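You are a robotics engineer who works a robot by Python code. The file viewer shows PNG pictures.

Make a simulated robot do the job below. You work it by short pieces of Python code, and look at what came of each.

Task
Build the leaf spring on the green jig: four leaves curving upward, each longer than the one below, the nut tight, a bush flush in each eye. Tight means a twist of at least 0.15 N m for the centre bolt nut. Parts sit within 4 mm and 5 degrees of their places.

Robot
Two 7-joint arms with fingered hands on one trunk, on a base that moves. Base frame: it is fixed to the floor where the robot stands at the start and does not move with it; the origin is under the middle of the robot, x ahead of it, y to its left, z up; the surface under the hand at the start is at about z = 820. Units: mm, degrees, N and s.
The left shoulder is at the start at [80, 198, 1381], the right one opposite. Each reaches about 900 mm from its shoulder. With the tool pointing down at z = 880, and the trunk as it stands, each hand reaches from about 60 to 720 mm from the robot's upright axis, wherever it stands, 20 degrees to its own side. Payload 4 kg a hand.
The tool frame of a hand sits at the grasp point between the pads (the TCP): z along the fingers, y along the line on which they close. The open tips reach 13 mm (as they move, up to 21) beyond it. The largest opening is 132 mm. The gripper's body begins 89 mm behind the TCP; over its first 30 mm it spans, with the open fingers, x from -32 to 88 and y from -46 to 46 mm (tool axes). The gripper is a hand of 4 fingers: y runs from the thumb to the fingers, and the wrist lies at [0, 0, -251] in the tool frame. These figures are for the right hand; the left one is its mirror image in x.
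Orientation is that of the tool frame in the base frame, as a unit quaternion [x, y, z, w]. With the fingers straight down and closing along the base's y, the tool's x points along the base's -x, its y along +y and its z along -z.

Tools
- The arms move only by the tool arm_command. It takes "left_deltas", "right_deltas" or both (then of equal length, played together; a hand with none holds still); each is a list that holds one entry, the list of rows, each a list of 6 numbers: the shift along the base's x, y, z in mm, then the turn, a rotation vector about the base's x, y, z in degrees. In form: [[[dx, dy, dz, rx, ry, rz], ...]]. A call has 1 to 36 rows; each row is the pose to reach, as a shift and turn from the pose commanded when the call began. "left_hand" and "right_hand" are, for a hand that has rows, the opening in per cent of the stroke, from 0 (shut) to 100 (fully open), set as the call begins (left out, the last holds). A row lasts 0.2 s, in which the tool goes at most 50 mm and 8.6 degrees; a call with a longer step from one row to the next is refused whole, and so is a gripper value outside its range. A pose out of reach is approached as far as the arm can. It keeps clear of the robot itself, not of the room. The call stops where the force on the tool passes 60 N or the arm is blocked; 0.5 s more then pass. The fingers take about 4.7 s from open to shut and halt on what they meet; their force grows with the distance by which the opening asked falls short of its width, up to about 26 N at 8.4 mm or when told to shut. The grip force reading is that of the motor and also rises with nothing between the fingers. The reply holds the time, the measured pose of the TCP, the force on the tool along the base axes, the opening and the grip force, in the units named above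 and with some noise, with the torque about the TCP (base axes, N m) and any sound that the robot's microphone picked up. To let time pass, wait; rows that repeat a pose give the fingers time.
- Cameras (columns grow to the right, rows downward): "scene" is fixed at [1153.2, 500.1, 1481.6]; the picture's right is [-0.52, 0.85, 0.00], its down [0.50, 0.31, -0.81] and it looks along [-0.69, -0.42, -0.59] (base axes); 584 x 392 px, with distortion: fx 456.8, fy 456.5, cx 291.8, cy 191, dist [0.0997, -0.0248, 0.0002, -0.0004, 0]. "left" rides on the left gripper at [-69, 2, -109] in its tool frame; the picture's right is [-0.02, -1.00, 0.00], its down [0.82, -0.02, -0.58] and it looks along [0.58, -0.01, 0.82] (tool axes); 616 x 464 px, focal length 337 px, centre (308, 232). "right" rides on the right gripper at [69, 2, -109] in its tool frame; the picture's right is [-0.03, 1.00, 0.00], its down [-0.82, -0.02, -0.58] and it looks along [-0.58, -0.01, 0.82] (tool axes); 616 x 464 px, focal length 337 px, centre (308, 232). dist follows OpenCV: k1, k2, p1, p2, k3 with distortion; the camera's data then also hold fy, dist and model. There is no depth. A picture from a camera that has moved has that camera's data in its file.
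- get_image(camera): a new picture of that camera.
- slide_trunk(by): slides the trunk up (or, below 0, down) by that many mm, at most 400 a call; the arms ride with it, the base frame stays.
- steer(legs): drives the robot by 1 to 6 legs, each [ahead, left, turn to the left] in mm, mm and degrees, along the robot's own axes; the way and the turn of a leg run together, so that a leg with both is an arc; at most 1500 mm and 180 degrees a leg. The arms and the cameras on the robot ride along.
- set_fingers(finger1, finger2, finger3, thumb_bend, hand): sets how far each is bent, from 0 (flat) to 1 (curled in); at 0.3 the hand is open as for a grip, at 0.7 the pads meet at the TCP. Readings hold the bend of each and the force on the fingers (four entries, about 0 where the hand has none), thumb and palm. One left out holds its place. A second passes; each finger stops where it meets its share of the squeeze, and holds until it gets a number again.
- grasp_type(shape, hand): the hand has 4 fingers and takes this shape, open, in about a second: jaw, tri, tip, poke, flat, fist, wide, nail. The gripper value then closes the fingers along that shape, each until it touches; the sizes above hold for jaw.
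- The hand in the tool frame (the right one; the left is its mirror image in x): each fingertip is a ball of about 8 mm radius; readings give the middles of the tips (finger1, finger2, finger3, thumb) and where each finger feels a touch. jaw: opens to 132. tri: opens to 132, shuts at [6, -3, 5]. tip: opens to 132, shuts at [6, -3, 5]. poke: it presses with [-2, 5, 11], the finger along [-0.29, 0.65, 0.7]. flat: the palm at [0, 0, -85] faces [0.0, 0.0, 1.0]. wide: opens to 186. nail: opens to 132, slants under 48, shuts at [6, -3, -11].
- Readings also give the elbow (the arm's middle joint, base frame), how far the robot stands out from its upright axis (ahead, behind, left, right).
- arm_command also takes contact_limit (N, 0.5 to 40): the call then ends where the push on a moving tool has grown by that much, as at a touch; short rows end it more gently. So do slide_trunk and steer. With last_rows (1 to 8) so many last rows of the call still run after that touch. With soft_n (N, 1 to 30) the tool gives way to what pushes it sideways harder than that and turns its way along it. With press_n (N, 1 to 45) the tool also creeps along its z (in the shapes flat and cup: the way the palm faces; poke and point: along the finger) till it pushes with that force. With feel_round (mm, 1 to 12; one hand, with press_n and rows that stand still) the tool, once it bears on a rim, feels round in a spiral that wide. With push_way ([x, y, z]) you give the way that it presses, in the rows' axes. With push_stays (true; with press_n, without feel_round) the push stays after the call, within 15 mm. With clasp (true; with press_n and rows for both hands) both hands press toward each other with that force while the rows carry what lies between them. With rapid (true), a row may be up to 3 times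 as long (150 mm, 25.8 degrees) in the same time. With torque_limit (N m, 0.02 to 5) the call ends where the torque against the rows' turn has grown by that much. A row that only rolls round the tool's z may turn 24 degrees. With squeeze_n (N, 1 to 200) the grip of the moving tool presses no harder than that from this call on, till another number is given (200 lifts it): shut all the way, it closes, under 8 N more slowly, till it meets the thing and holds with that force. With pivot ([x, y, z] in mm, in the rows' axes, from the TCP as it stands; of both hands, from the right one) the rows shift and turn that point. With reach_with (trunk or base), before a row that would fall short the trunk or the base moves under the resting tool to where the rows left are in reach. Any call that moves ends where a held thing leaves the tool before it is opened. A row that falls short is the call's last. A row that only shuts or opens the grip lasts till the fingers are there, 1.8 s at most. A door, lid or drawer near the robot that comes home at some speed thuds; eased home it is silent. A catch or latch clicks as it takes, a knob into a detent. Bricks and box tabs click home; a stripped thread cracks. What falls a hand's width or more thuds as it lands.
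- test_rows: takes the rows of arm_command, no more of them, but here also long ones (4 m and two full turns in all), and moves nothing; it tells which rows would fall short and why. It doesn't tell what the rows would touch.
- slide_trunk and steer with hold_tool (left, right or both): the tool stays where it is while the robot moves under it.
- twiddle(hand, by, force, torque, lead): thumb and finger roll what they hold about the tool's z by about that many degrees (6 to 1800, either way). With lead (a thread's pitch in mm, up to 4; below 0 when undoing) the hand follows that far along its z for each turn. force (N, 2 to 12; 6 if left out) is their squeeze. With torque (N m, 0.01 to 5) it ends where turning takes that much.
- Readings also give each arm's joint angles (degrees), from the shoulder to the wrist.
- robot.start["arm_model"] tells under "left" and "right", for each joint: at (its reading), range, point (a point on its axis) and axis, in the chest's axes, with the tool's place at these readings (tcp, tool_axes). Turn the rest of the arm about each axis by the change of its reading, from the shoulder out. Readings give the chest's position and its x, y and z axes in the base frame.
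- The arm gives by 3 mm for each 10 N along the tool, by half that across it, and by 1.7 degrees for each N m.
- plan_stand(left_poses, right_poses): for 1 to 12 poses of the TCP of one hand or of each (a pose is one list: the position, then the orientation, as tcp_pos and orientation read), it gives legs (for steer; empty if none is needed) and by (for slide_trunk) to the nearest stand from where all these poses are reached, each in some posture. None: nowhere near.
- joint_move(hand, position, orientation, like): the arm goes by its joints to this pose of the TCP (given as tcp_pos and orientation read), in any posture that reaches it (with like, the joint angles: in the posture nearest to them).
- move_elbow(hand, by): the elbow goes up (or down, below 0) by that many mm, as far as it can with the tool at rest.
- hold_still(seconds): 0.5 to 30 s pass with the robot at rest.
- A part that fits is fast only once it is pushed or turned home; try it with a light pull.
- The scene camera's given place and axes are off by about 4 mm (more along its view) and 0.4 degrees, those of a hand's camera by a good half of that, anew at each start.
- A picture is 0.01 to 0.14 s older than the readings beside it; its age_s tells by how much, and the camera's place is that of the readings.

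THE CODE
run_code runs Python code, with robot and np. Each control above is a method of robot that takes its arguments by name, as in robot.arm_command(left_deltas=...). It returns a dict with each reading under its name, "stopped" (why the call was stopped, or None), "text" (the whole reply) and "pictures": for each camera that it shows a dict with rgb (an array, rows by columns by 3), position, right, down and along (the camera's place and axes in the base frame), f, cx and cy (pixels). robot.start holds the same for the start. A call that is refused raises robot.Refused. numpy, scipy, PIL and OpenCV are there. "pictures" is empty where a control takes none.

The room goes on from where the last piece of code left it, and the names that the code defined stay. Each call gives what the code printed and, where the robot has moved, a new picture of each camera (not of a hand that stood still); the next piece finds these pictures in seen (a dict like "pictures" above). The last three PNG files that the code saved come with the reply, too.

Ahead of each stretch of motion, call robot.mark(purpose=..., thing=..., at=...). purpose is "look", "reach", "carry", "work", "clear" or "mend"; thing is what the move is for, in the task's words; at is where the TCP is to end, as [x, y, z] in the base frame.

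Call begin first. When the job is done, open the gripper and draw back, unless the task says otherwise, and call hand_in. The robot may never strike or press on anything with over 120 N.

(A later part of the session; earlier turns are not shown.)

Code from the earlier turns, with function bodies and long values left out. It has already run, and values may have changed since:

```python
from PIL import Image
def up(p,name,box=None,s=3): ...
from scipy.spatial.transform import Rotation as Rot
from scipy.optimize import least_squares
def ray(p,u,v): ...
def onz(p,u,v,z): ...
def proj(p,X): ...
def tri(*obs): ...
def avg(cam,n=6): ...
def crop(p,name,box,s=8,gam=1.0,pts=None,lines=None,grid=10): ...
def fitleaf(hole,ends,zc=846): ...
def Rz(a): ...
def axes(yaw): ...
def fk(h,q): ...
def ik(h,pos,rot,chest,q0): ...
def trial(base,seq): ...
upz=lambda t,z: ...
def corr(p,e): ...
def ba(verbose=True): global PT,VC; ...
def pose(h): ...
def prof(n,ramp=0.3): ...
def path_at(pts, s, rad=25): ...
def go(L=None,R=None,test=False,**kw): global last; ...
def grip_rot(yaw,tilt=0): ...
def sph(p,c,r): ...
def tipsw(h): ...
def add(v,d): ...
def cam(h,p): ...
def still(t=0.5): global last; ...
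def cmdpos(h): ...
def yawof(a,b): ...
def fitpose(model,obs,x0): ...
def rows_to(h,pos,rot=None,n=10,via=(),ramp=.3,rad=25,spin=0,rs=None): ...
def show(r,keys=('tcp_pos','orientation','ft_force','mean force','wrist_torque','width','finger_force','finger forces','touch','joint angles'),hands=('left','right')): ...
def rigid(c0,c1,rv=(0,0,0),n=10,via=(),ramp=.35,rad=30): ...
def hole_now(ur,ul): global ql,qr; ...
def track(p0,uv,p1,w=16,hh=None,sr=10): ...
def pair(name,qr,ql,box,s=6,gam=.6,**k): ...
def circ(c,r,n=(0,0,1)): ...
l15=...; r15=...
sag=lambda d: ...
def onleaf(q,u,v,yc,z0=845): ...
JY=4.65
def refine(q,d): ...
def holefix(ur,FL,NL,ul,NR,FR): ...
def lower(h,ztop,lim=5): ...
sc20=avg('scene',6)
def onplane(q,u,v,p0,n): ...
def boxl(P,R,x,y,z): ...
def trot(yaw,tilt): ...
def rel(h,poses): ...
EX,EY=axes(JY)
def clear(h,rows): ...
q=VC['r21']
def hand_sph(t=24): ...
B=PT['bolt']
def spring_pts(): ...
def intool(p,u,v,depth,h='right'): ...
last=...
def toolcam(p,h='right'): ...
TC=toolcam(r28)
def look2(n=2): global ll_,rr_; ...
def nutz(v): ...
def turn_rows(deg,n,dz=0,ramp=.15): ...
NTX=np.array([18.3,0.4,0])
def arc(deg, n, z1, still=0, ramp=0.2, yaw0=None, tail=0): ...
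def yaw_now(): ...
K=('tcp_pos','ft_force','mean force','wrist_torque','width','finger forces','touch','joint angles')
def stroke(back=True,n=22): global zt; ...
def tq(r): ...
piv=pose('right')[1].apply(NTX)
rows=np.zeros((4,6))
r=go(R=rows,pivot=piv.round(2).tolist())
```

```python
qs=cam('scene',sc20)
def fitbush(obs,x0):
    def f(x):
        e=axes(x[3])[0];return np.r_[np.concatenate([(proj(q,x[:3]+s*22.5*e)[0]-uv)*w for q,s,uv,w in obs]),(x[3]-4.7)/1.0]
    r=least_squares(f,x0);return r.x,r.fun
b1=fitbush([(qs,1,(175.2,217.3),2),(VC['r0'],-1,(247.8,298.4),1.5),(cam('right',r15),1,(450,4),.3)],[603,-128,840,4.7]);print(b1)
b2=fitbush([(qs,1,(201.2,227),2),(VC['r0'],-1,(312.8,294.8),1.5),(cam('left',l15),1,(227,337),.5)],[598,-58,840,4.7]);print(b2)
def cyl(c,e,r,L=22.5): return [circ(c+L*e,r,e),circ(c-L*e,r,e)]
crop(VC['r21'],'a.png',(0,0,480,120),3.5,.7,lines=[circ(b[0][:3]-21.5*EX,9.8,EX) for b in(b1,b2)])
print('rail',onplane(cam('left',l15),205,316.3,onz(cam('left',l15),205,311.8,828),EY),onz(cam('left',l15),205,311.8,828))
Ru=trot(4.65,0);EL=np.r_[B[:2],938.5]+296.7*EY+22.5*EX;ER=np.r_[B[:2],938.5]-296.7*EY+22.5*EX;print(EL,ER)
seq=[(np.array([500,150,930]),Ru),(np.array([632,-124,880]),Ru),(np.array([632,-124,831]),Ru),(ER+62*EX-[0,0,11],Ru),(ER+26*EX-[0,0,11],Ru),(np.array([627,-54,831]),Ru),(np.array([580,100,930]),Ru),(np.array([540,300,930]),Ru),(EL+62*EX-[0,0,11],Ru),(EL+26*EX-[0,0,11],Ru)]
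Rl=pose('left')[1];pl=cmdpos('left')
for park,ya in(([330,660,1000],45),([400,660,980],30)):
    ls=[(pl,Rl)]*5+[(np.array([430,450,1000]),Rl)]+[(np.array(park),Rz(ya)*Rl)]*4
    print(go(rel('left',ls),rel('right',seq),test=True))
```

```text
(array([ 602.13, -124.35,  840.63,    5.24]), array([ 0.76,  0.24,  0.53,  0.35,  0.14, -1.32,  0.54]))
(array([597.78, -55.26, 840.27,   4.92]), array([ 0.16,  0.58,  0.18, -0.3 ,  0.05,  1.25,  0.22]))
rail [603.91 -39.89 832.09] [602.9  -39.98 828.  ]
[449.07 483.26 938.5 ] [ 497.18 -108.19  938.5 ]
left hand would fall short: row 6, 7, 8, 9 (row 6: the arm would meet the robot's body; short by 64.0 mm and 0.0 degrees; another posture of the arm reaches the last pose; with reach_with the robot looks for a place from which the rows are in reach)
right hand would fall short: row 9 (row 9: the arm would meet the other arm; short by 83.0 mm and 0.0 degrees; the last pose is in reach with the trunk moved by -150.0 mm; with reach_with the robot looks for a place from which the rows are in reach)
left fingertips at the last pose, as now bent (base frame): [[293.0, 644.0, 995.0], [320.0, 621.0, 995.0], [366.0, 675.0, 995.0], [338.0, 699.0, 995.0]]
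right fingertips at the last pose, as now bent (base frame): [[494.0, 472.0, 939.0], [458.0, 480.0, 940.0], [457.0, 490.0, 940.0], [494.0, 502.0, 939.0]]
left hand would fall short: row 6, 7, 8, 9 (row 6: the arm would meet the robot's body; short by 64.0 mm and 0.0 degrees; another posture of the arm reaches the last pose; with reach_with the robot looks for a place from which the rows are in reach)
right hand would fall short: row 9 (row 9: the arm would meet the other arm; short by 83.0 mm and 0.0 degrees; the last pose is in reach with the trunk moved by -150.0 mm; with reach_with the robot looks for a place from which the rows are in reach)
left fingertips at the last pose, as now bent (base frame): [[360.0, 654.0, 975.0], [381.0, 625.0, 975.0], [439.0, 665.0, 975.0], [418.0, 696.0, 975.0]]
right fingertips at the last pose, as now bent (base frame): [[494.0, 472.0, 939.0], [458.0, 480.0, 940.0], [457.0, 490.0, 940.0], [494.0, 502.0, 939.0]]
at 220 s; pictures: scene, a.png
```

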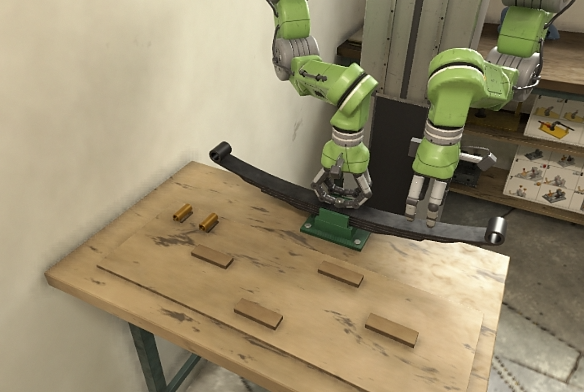

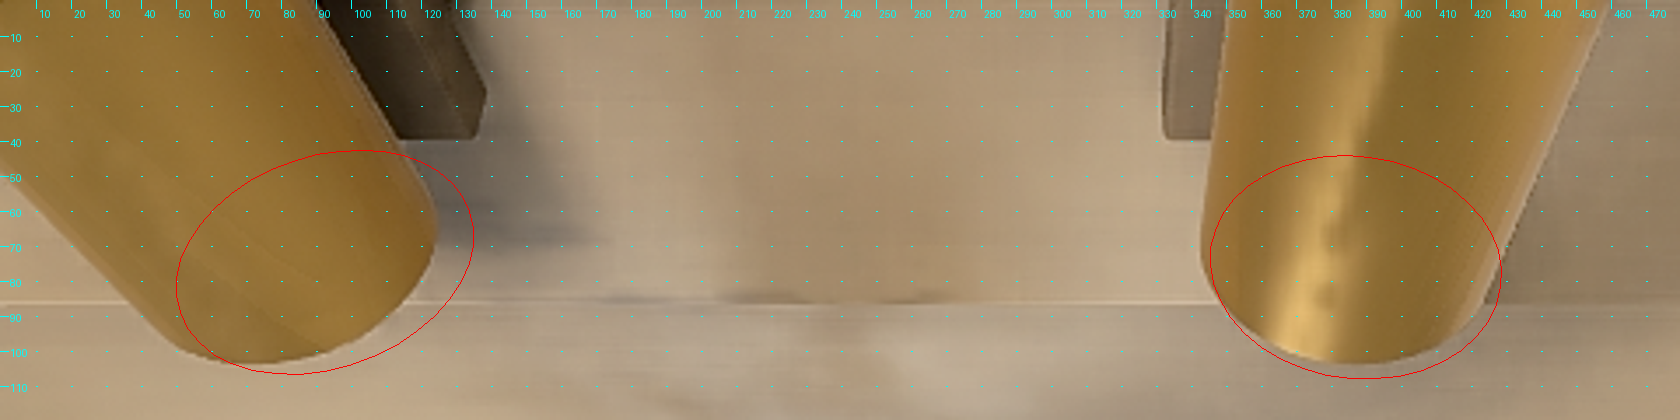

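```python
robot.mark(purpose='clear',thing='centre bolt nut',at=[435,181,912])
r=go(R=[[0,0,.5,0,0,0]]*2,right_hand=24);show(r,K,['right']);look2()
Image.open('a.png').save('b.png')
if r['right_width']>26:
    BU1=np.array([602.3,-124,840.2]);Ru=trot(4.8,0);g=BU1+27.5*EX;g[2]=854
    robot.mark(purpose='reach',thing='bush',at=[g[0],g[1],830])
    p=cmdpos('right');Rr=rows_to('right',g,Ru,18,via=[p+[0,0,34],[560,20,915]],rad=22);print(clear('right',Rr))
    if go(R=Rr,test=True).startswith('every'):
        r=go(R=Rr);show(r,K,['right'])
        r40=avg('right',3);crop(r40,'a.png',(200,170,420,330),6,.7)
        l40=avg('left',3);crop(l40,'c.png',(250,310,360,400),9,.7)
```

```text
t 221.5 stopped: None
  right {'tcp_pos': [433.7, 181.3, 885.0], 'ft_force': [0.2, -0.3, -0.1], 'wrist_torque': [-0.01, -0.01, 0.03], 'width': 32.1, 'finger forces': [0.1, 0.1, 0.1, 0.1, 0.0, 0.0], 'joint angles': [-50.7, -41.8, 51.0, 96.1, 130.8, 132.5, -101.3]}
[-7. -4. 10. 18. 17. 16. 14. 21. 33. 46. 57. 66. 67. 66. 70. 75. 78. 79.]
t 225.6 stopped: None
  right {'tcp_pos': [628.8, -122.1, 855.3], 'ft_force': [0.4, 0.1, -0.1], 'wrist_torque': [0.0, 0.01, 0.03], 'width': 32.2, 'finger forces': [0.0, 0.0, 0.0, 0.0, 0.0, 0.0], 'joint angles': [16.5, -19.3, 53.1, 64.3, 138.0, 121.6, -153.1]}
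at 226 s; pictures: scene, right, b.png, a.png, c.png
```

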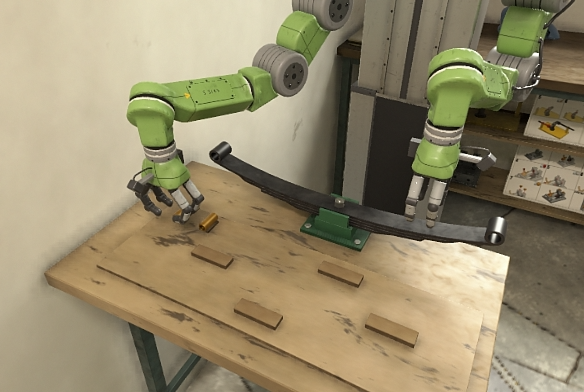

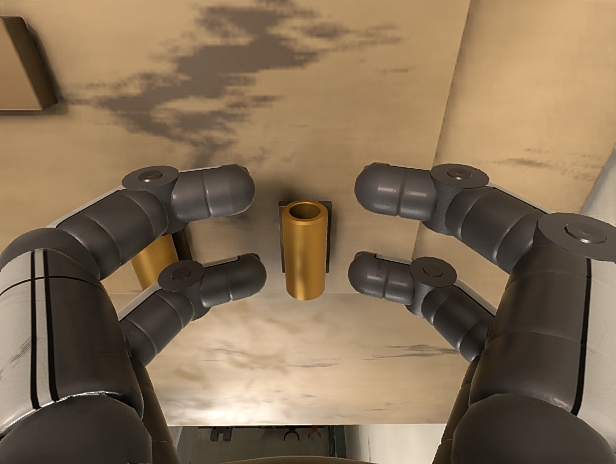

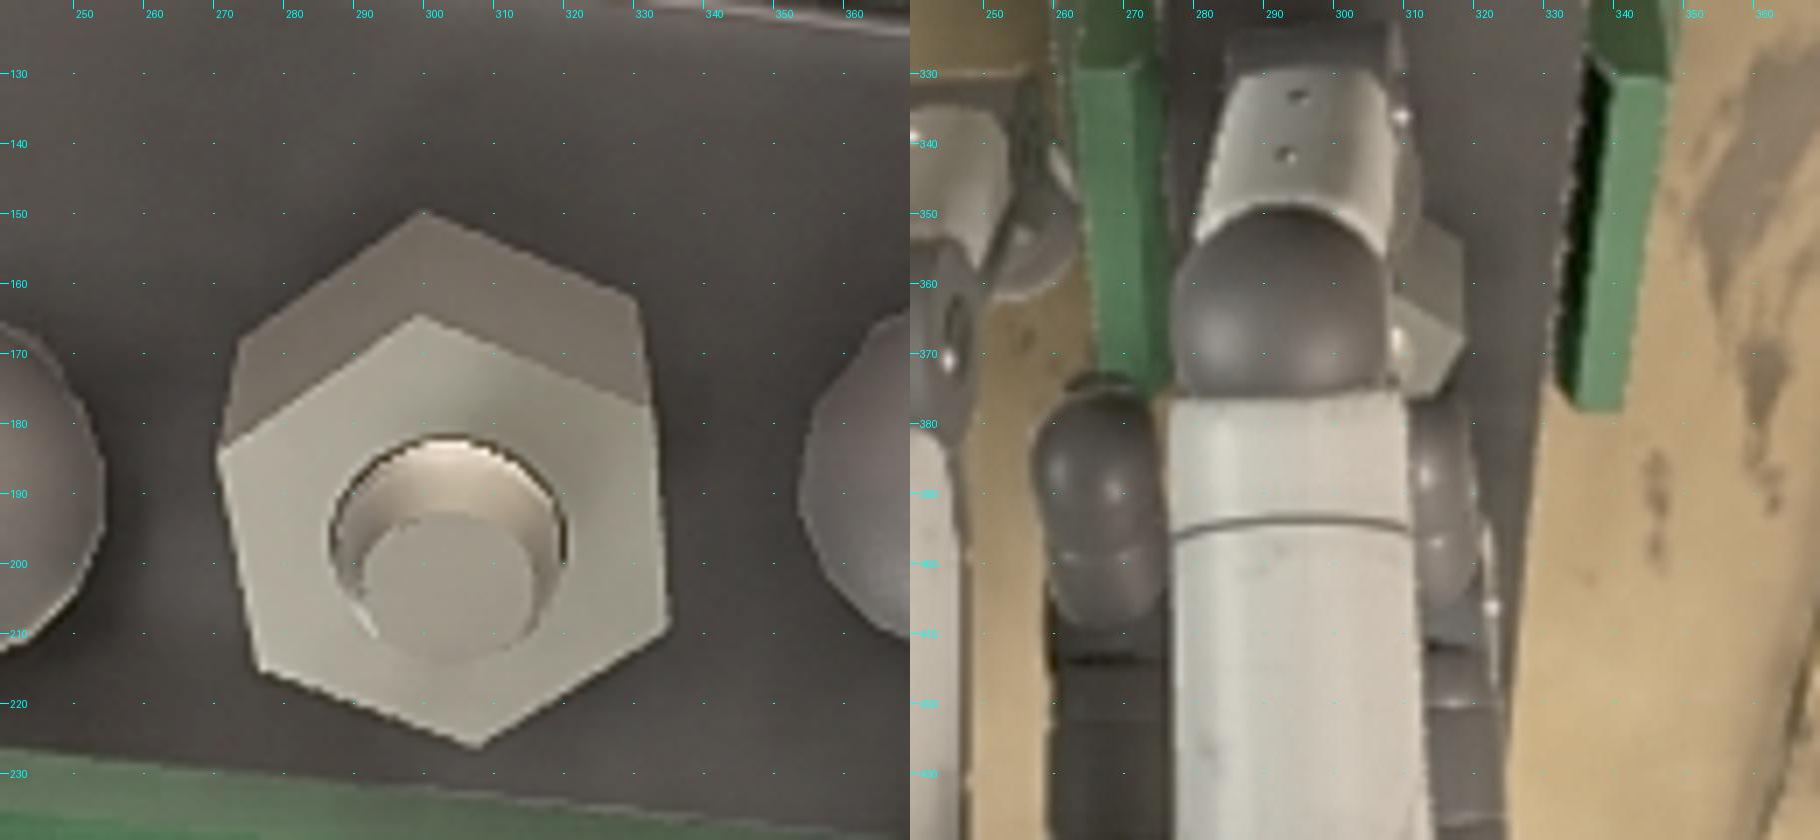

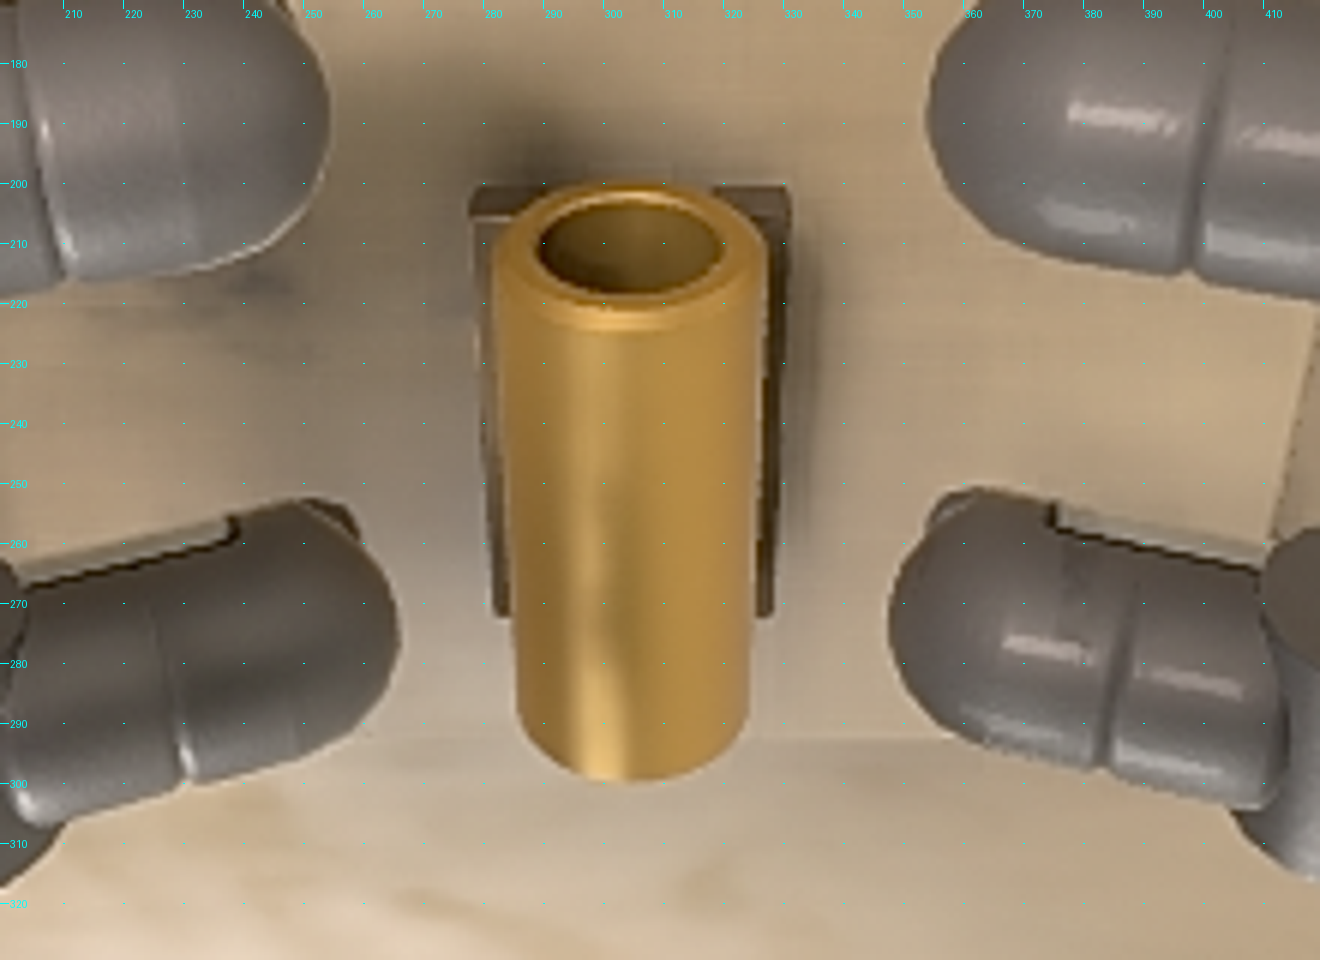

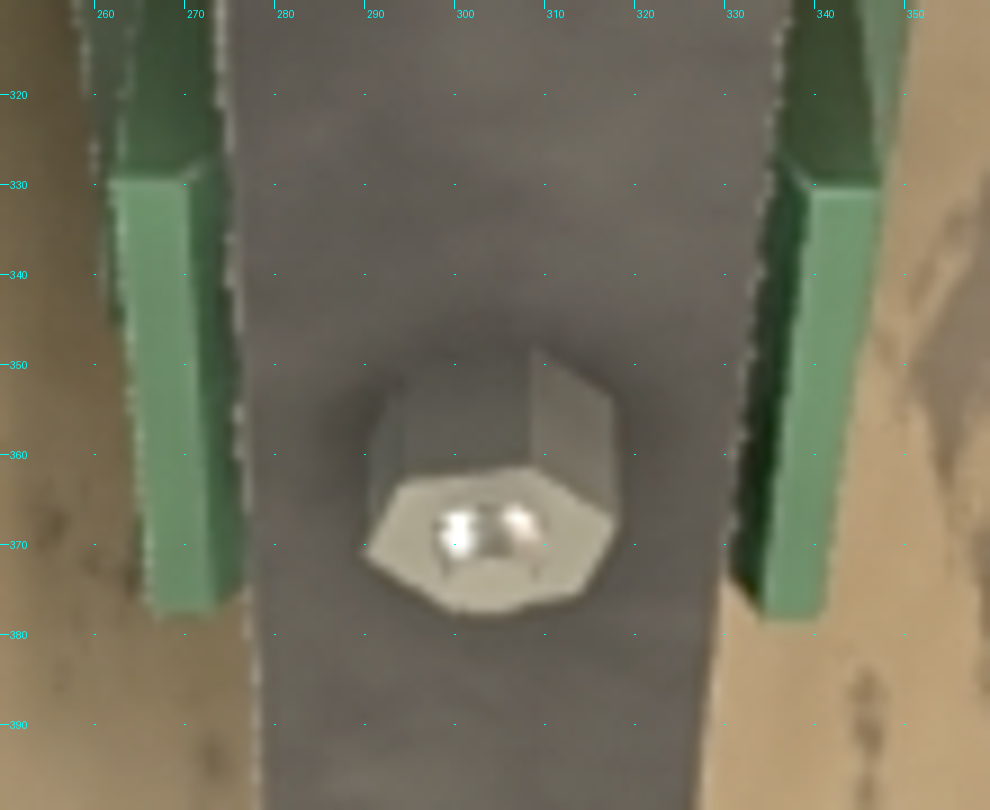

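```python
print(tri((cam('right',r40),304.6,210.5),(qs,175.2,217.3),(cam('right',r15),450,4)))
e=onz(TC,304.6,210.5,854.6-840.2);print(e,np.linalg.norm(onz(TC,281.4,212.5,14.4)-onz(TC,327.4,212.5,14.4)),onz(TC,304.8,288,14.4))
R_=pose('right')[1];d=R_.apply([e[0]+5,e[1]-0.6,0]);print(d)
p=cmdpos('right');g=np.r_[p[:2]+d[:2],829.8]
r=go(R=rows_to('right',g,None,8,ramp=.4),right_hand=21.5,contact_limit=3);show(r,K,['right']);print(cmdpos('right'))
r41=avg('right',3);crop(r41,'a.png',(220,190,400,360),6,.7)
```

```text
(array([ 625.69, -121.47,  842.23]), [0.56, 0.39, 0.92])
[-6.95 -0.12 14.4 ] 19.78360010658149 [-52.92  -1.32  14.4 ]
[-2.    0.56  0.01]
t 227.3 stopped: None
  right {'tcp_pos': [628.4, -122.4, 829.7], 'ft_force': [-1.2, 0.3, 0.2], 'wrist_torque': [-0.02, 0.0, -0.01], 'width': 27.8, 'finger forces': [0.0, 0.0, 0.1, 0.0, 0.0, 0.1], 'joint angles': [16.5, -18.0, 49.3, 63.5, 140.8, 116.6, -150.3]}
[ 627.58 -121.44  830.38]
at 227 s; pictures: scene, right, a.png
```

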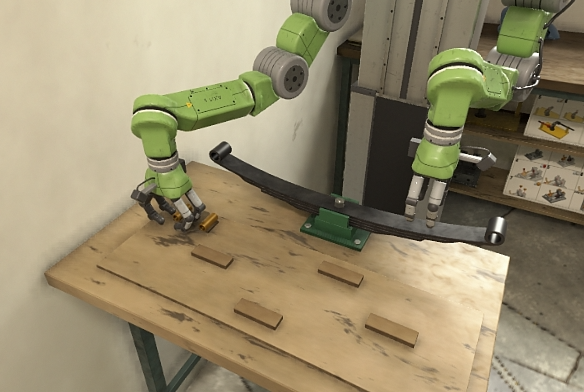

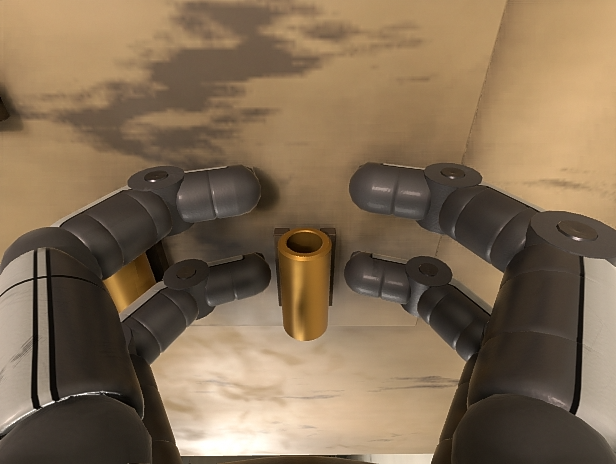

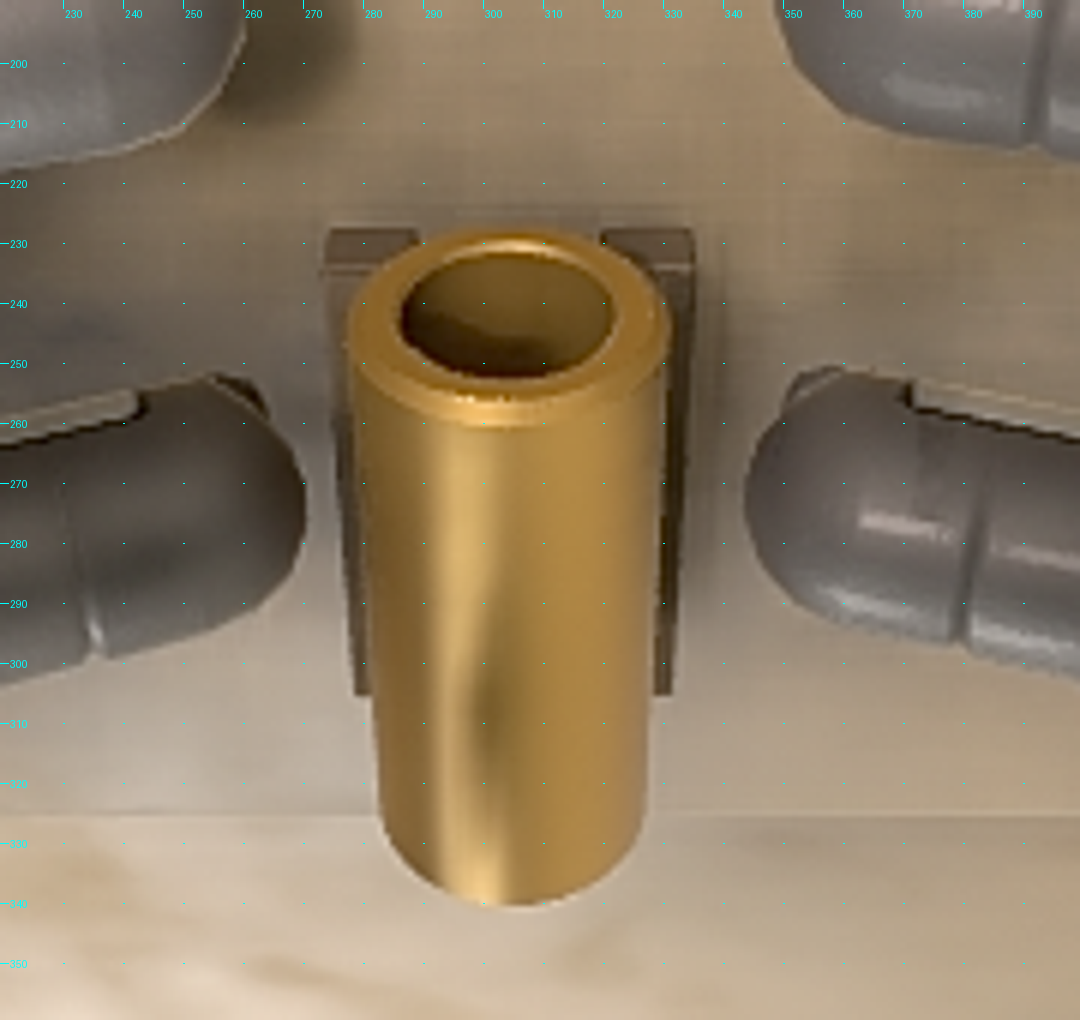

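```python
r=go(R=[[0,.9,0,0,0,0]]*6,right_hand=2,squeeze_n=14);show(r,K,['right']);print(r['right_fingertips'])
r42=avg('right',3);crop(r42,'a.png',(220,190,400,360),6,.7)
if min(r['right_finger forces'][1:3])>4:
    robot.mark(purpose='carry',thing='bush',at=list(ER+29*EX-[0,0,11]))
    r=go(R=rows_to('right',cmdpos('right')+[0,0,20],None,5,ramp=.5));show(r,K,['right']);print(r['right_fingertips'])
    r43=avg('right',3);crop(r43,'b.png',(220,190,400,360),6,.7)
```

```text
t 233.8 stopped: None
  right {'tcp_pos': [629.5, -120.5, 830.3], 'ft_force': [0.2, 0.5, -1.0], 'mean force': [0.02, -0.11, -0.12], 'wrist_torque': [-0.02, -0.01, -0.01], 'width': 8.8, 'finger forces': [0.1, 10.9, 10.9, 0.0, 0.0, 0.0], 'touch': [None, [-17.7, 9.1, -12.0], [-18.0, -9.6, -11.7], None], 'joint angles': [16.4, -18.0, 49.2, 63.6, 140.9, 116.4, -150.1]}
[[18.1, 2.3, -14.5], [-17.6, 14.9, -12.0], [-18.2, -14.8, -12.4], [18.2, -8.2, -14.5]]
t 235.4 stopped: None
  right {'tcp_pos': [628.6, -121.4, 849.8], 'ft_force': [0.0, -0.8, -0.1], 'wrist_torque': [0.02, -0.04, -0.02], 'width': 9.5, 'finger forces': [0.0, 10.5, 10.5, 0.0, 0.0, 0.0], 'touch': [None, [-18.0, 8.9, -12.3], [-18.4, -10.2, -12.1], None], 'joint angles': [16.3, -19.4, 52.4, 64.6, 138.6, 120.6, -152.3]}
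[[18.2, 2.8, -15.0], [-17.6, 14.9, -12.0], [-18.2, -14.8, -12.4], [18.2, -8.2, -14.5]]
at 236 s; pictures: scene, right, a.png, b.png
```

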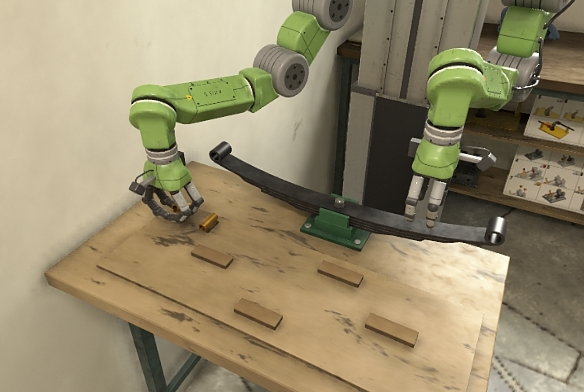

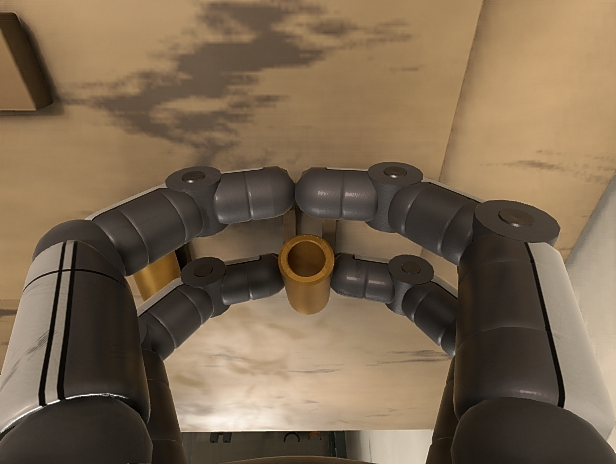

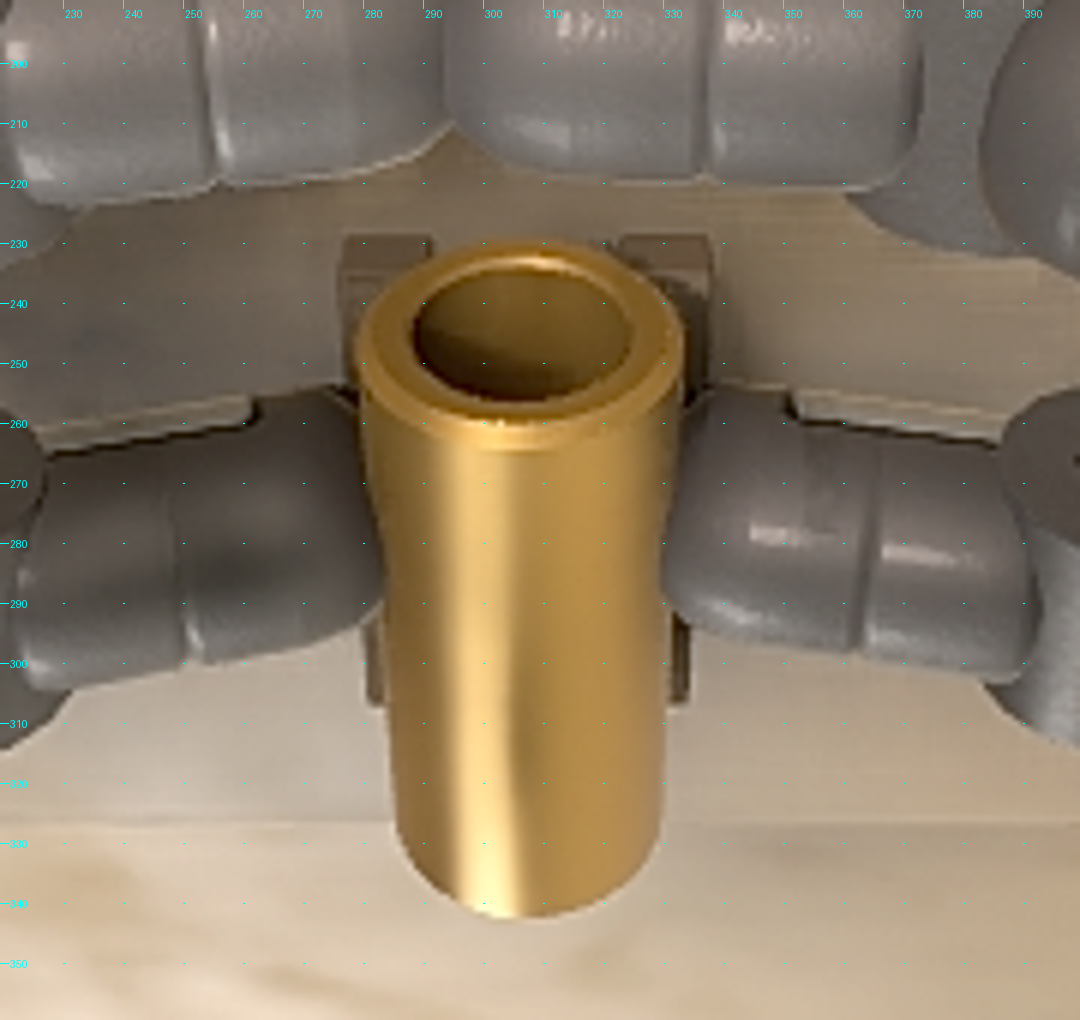

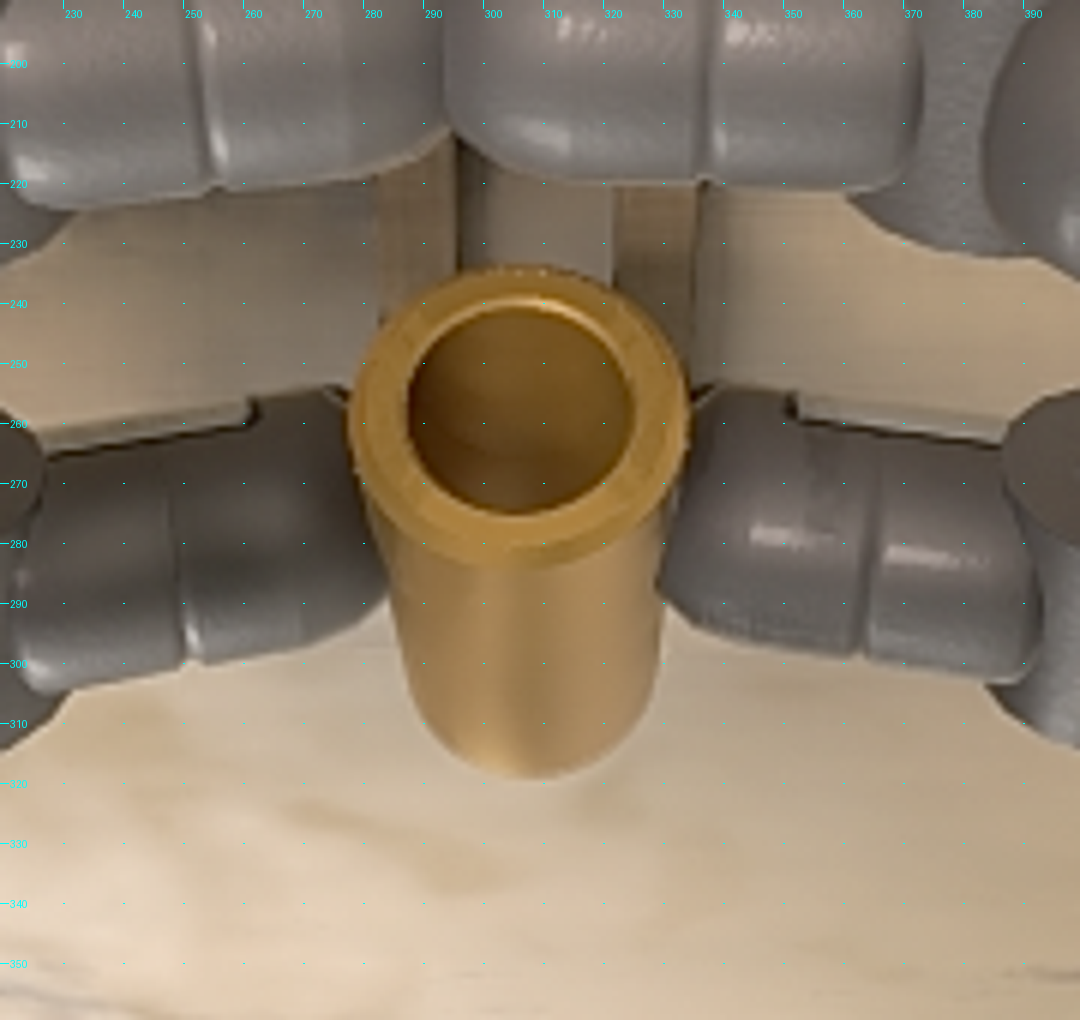

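```python
def brass(p):
    a=p['rgb'].astype(float);return (a[...,0]>70)&(a[...,2]<0.5*a[...,0])
def nose_v(p,u=307,v0=292,v1=360):
    a=p['rgb'][v0:v1,u-3:u+4].astype(float).mean(1);ra=a[:,2]/a[:,0];g=np.diff(ra);i=g.argmax();w=np.clip(g[i-1:i+2],0,None)
    return v0+i+.5+(w[2]-w[0])/w.sum()
def pred(th,L): 
    t=np.radians(th);return proj(TC,[-18-L*np.cos(t)-9.3*np.sin(t),0,-11.7+L*np.sin(t)-9.3*np.cos(t)])[0][1]
from scipy.optimize import brentq
L=brentq(lambda L:pred(0,L)-nose_v(r42),20,45)
p=cmdpos('right')
pn=robot.get_image(camera='right')['pictures']['right'];v=nose_v(pn,v0=296)
th=brentq(lambda t:pred(t,L)-v,10,80);print(L,nose_v(r43),v,th)
crop(pn,'a.png',(220,190,400,360),5,.7)
```

```text
31.33154986868577 319.21092865213075 297.29467998052434 42.53118784208756
at 238 s; pictures: scene, a.png
```

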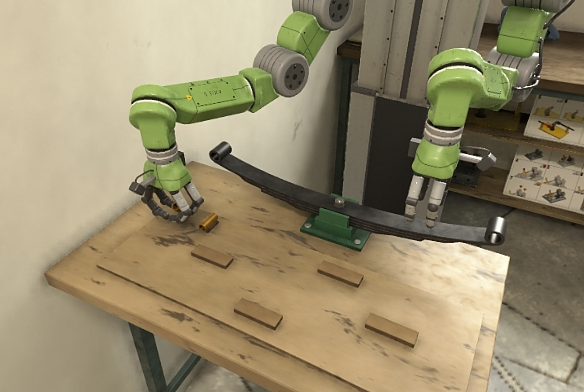

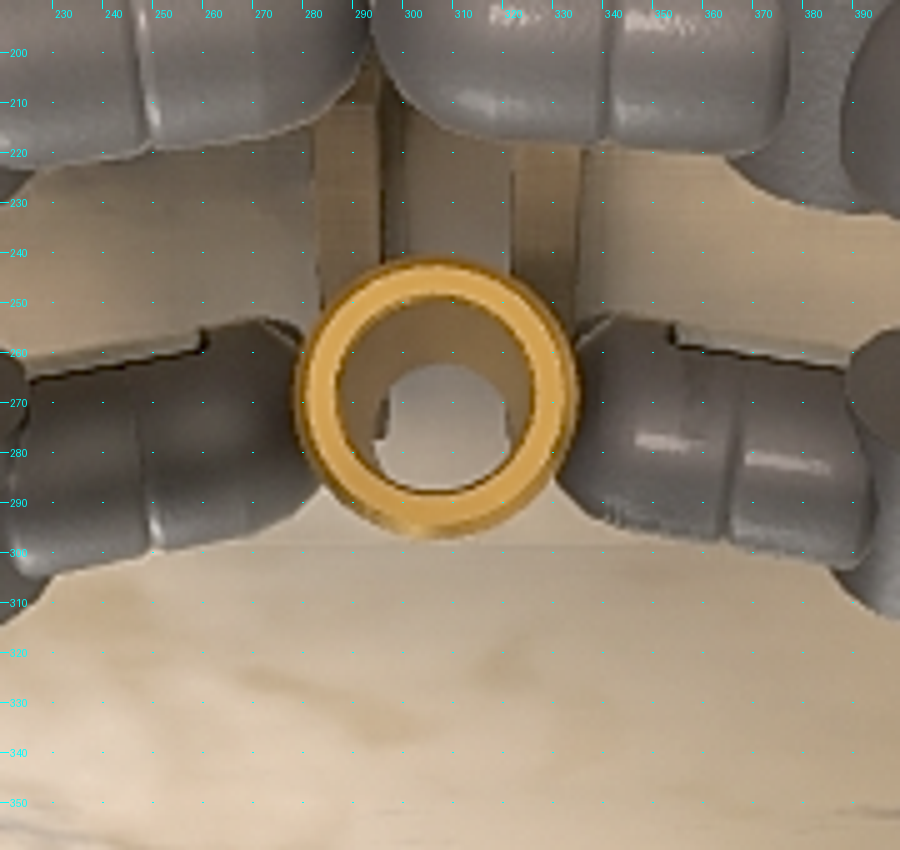

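```python
import inspect
print(last['text'])
print(B,JY,EX,EY,ER,EL)
from PIL import Image
p=robot.get_image(camera='right')['pictures']['right']
Image.fromarray(p['rgb']).resize((1232,928)).save('a.png')
s=robot.get_image(camera='scene')['pictures']['scene']
Image.fromarray(s['rgb']).resize((1168,784)).save('b.png')
```

```text
time: 235.4
left_tcp_pos: [437.0, 355.0, 944.9]
left_orientation: [0.736, -0.677, 0.0, 0.0]
left_ft_force: [0.5, 0.0, -0.3]
left_wrist_torque: [-0.01, 0.03, -0.01]
left_width: 54.5
left_finger_force: 0.1
left_shape: jaw
left_bend: [0.53, 0.53, 0.53, 0.54]
left_finger forces: [0.0, 0.1, 0.1, 0.0, 0.1, 0.0]
left_fingertips: [[-18.5, 35.2, 5.1], [18.1, 35.6, 5.4], [17.8, -34.7, 4.8], [-18.9, -34.4, 5.3]]
left_joint angles: [-8.0, -56.5, 48.4, 120.5, 59.6, -147.3, -107.7]
left_elbow: [144.1, 396.6, 1114.2]
right_tcp_pos: [628.6, -121.4, 849.8]
right_orientation: [0.999, 0.041, -0.001, 0.002]
right_ft_force: [0.0, -0.8, -0.1]
right_wrist_torque: [0.02, -0.04, -0.02]
right_width: 9.5
right_finger_force: 5.7
right_shape: nail
right_bend: [0.78, 0.72, 0.72, 0.9]
right_finger forces: [0.0, 10.5, 10.5, 0.0, 0.0, 0.0]
right_fingertips: [[18.2, 2.8, -15.0], [-17.6, 14.9, -12.0], [-18.2, -14.8, -12.4], [18.2, -8.2, -14.5]]
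right_touch: [-, [-18.0, 8.9, -12.3], [-18.4, -10.2, -12.1], -]
right_joint angles: [16.3, -19.4, 52.4, 64.6, 138.6, 120.6, -152.3]
right_elbow: [334.2, -31.9, 1095.6]
right joints allow a turn about the tool's z of: [330.0, -20.0]
trunk travel left (down, up): [-786.0, 54.0]
robot x, y, heading: [193.2, 182.7, 0.0]
stands out: [534.0, 275.0, 276.0, 373.0]
chest position: [190.9, 182.6, 1375.9]
chest axes: [[1.0, 0.0, -0.0009], [0.0, 1.0, 0.0002], [0.0009, -0.0002, 1.0]]
[450.7  185.71 904.09] 4.65 [1.   0.08 0.  ] [-0.08  1.    0.  ] [ 497.18 -108.19  938.5 ] [449.07 483.26 938.5 ]
at 240 s; pictures: a.png, b.png
```

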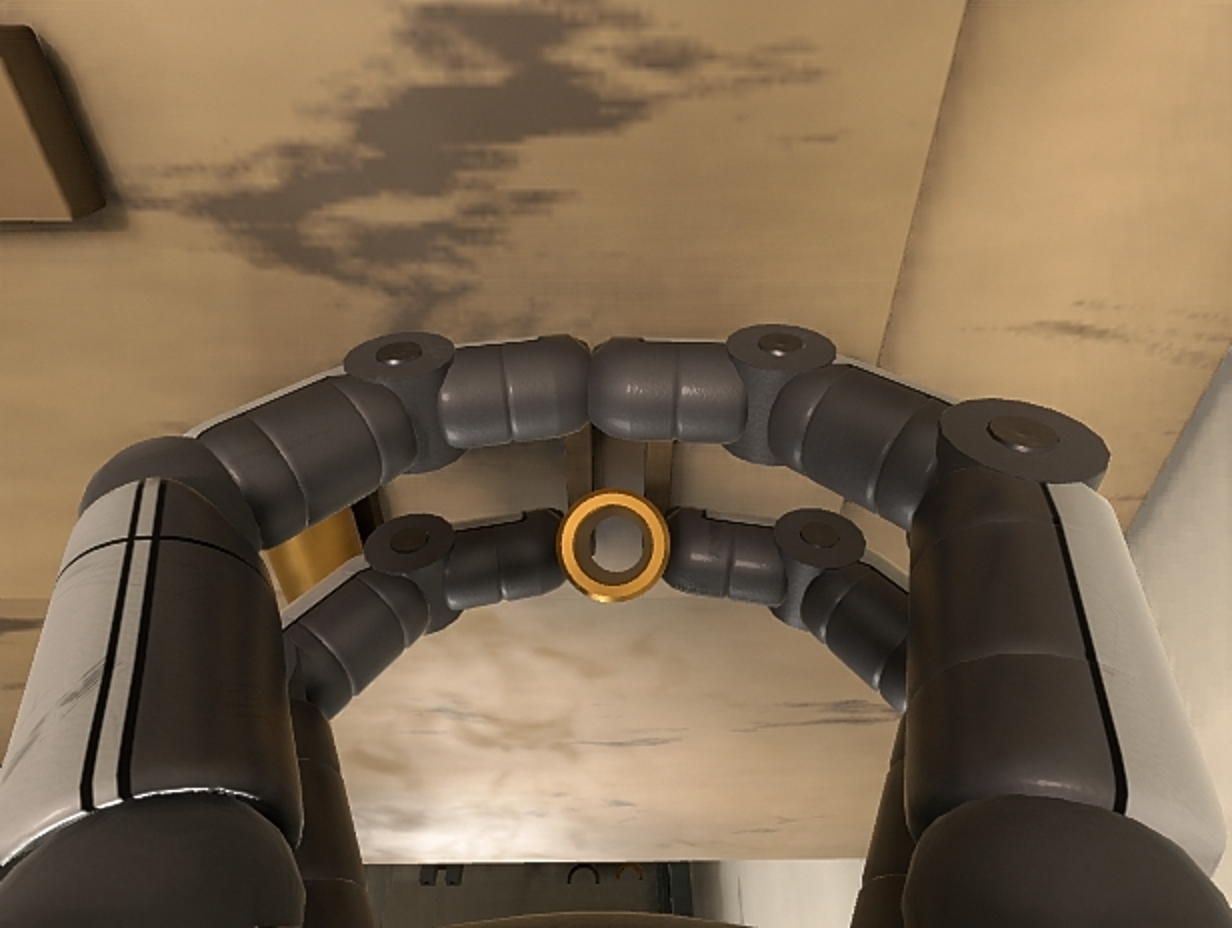

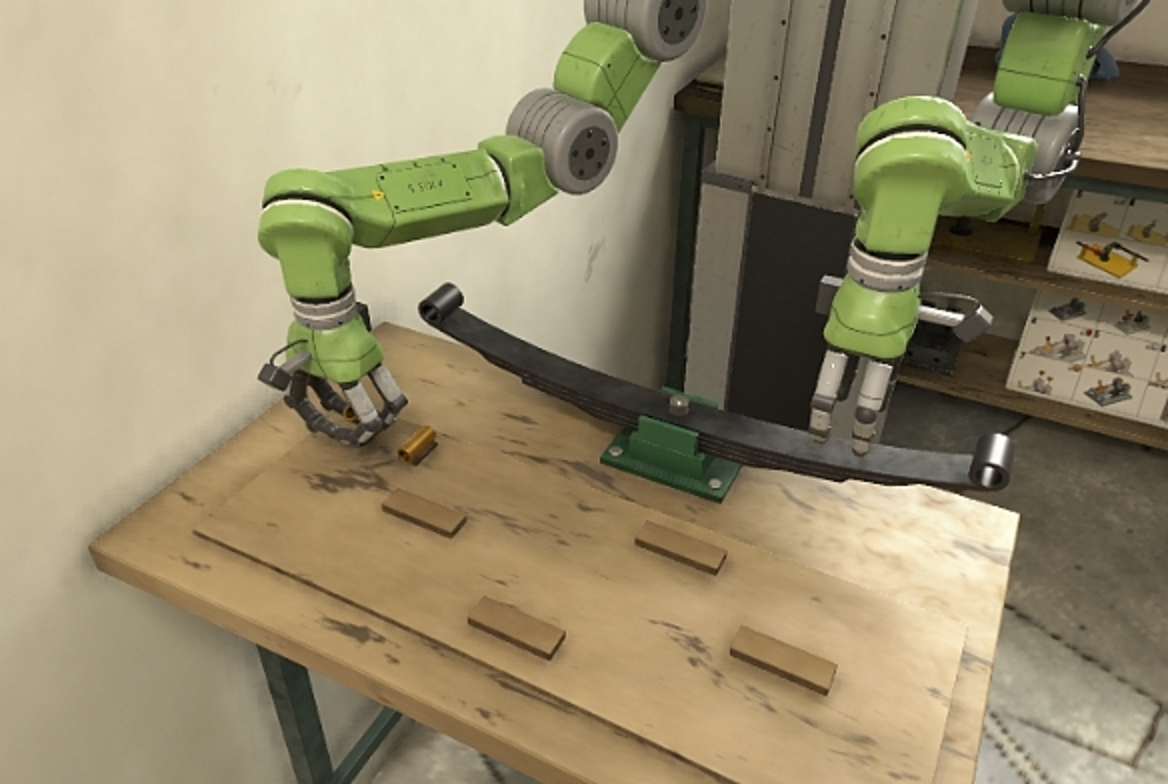

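```python
p0=cmdpos('right');print(p0)
robot.mark(purpose='mend',thing='bush',at=(p0+6*EX+[0,0,-20.3]).round(1).tolist())
pts=[(0.5,-1.5),(3,-3),(6.5,-5.5),(9.5,-8.5),(11,-12),(10.5,-15.5),(8.5,-18.5),(6.5,-20),(6,-20.3)]
R=[np.r_[a*EX+[0,0,b],0,0,0] for a,b in pts]
r=go(R=R,contact_limit=6);show(r,hands=['right'])
p=avg('right',4);crop(p,'a.png',(200,150,420,360),5)
print(nose_v(p),[ (t,round(pred(t,31.3),1)) for t in (-5,0,5,10)])
```

```text
[ 627.38 -120.34  849.48]
t 242.8 stopped: None
  right {'tcp_pos': [633.7, -120.9, 829.5], 'orientation': [0.999, 0.041, -0.001, 0.001], 'ft_force': [0.3, -0.8, -0.7], 'wrist_torque': [0.02, -0.02, 0.01], 'width': 9.6, 'finger_force': 3.3, 'finger forces': [0.0, 11.3, 10.9, 0.0, 0.1, 0.1], 'touch': [None, [-17.8, 9.8, -12.5], [-17.7, -9.2, -12.6], None], 'joint angles': [16.0, -16.7, 48.8, 62.7, 140.9, 116.4, -149.7]}
341.4045375395636 [(-5, np.float64(346.5)), (0, np.float64(342.4)), (5, np.float64(337.9)), (10, np.float64(333.1))]
at 243 s; pictures: scene, right, a.png
```

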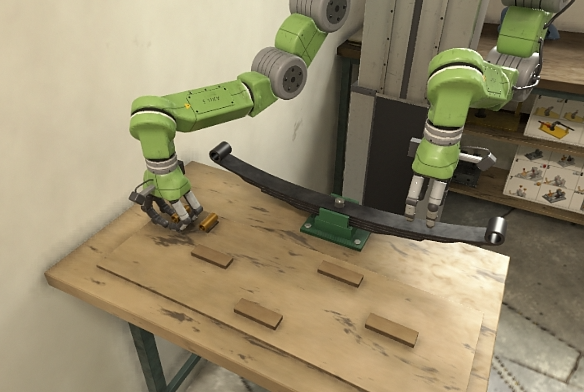

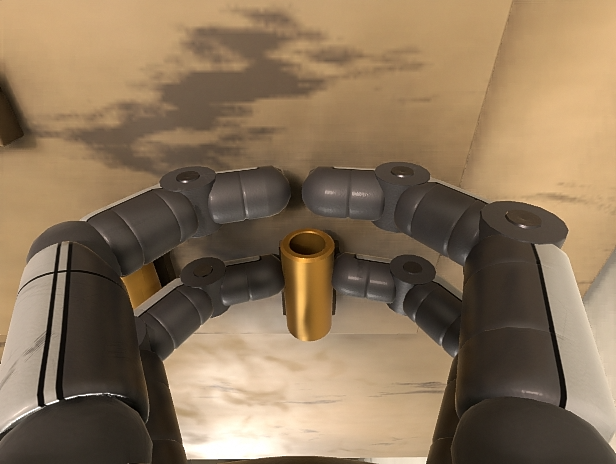

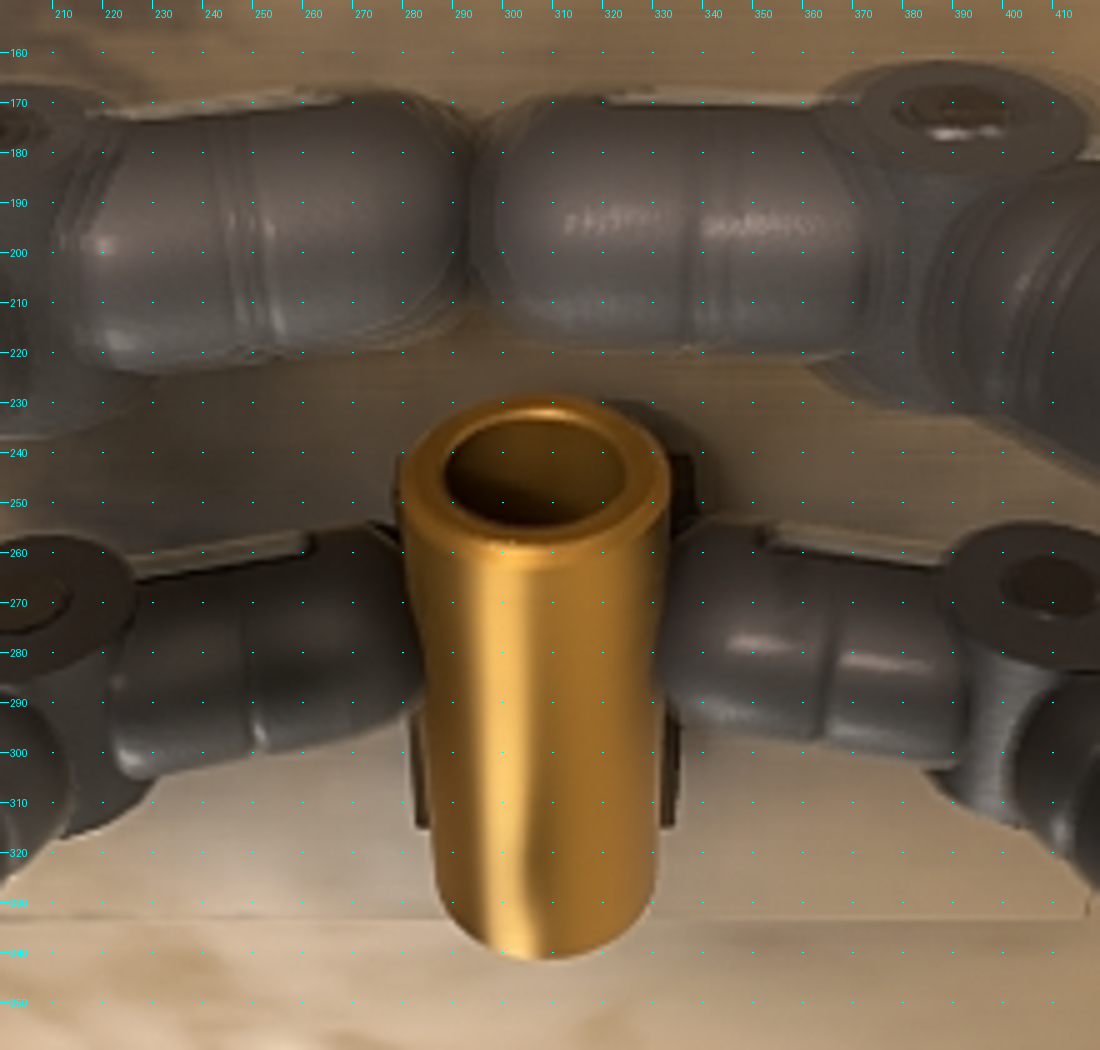

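```python
p=avg('right',6)
from scipy.optimize import least_squares
for zc in (-11,-11.7,-12.4):
    far=onz(TC,(306.4,243.6),zc) if True else 0
    nose=onz(TC,(307.5,nose_v(p)),zc-9.3)
    print(zc,far,nose,far[0]-nose[0],(far[0]+nose[0])/2)
print(proj(TC,np.array(last['right_fingertips'])))
print(last['right_fingertips'])
pc=cam('right',p)
for uv in [(284,315),(334,315),(337,241)]: print(onz(pc,uv,832))
q=dict(TC);q['rgb']=p['rgb']
ft=np.array(last['right_fingertips'])
def sph(c,r=8):
    d=c-q['position'];d/=np.linalg.norm(d);a=np.cross(d,[0,1,0]);a/=np.linalg.norm(a);b=np.cross(d,a)
    t=np.linspace(0,2*np.pi,40);return c+r*(np.outer(np.cos(t),a)+np.outer(np.sin(t),b))
crop(q,'a.png',(200,150,420,360),5,gam=.7,lines=[sph(c) for c in ft])
```

```text
Traceback (most recent call last):
  File "code82", line 4, in <module>
    far=onz(TC,(306.4,243.6),zc) if True else 0
        ~~~^^^^^^^^^^^^^^^^^^^^^
TypeError: onz() missing 1 required positional argument: 'z'
at 244 s; pictures: none, as the robot has not moved
```

```python
for zc in (-11,-11.7,-12.4):
    far=onz(TC,306.4,243.6,zc)
    nose=onz(TC,307.5,nose_v(p),zc-9.3)
    print(zc,far,nose,far[0]-nose[0],(far[0]+nose[0])/2)
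print(proj(TC,np.array(last['right_fingertips'])))
print(last['right_fingertips'])
pc=cam('right',p)
for uv in [(284,315),(334,315),(337,241)]: print(onz(pc,*uv,832))
q=dict(TC);q['rgb']=p['rgb']
ft=np.array(last['right_fingertips'])
def sph(c,r=8):
    d=c-TC['position'];d/=np.linalg.norm(d);a=np.cross(d,[0,1,0]);a/=np.linalg.norm(a);b=np.cross(d,a)
    t=np.linspace(0,2*np.pi,40);return c+r*(np.outer(np.cos(t),a)+np.outer(np.sin(t),b))
crop(q,'a.png',(200,150,420,360),5,gam=.7,lines=[sph(c) for c in ft])
```

```text
-11 [ -5.5    0.85 -11.  ] [-49.67   0.26 -20.3 ] 44.17218014281987 -27.588419562829337
-11.7 [ -4.97   0.86 -11.7 ] [-48.74   0.28 -21.  ] 43.767887367475936 -26.85635094577644
-12.4 [ -4.44   0.88 -12.4 ] [-47.81   0.3  -21.7 ] 43.36359459213203 -26.12428232872356
[[310.65 191.  ]
 [343.97 269.84]
 [266.4  272.9 ]
 [275.8  190.89]]
[[18.2, 2.8, -15.0], [-17.6, 14.9, -12.0], [-18.2, -14.8, -12.4], [18.2, -8.2, -14.5]]
[ 580.98 -112.82  832.  ]
[ 582.38 -136.11  832.  ]
[ 625.41 -132.78  832.  ]
at 244 s; pictures: a.png
```

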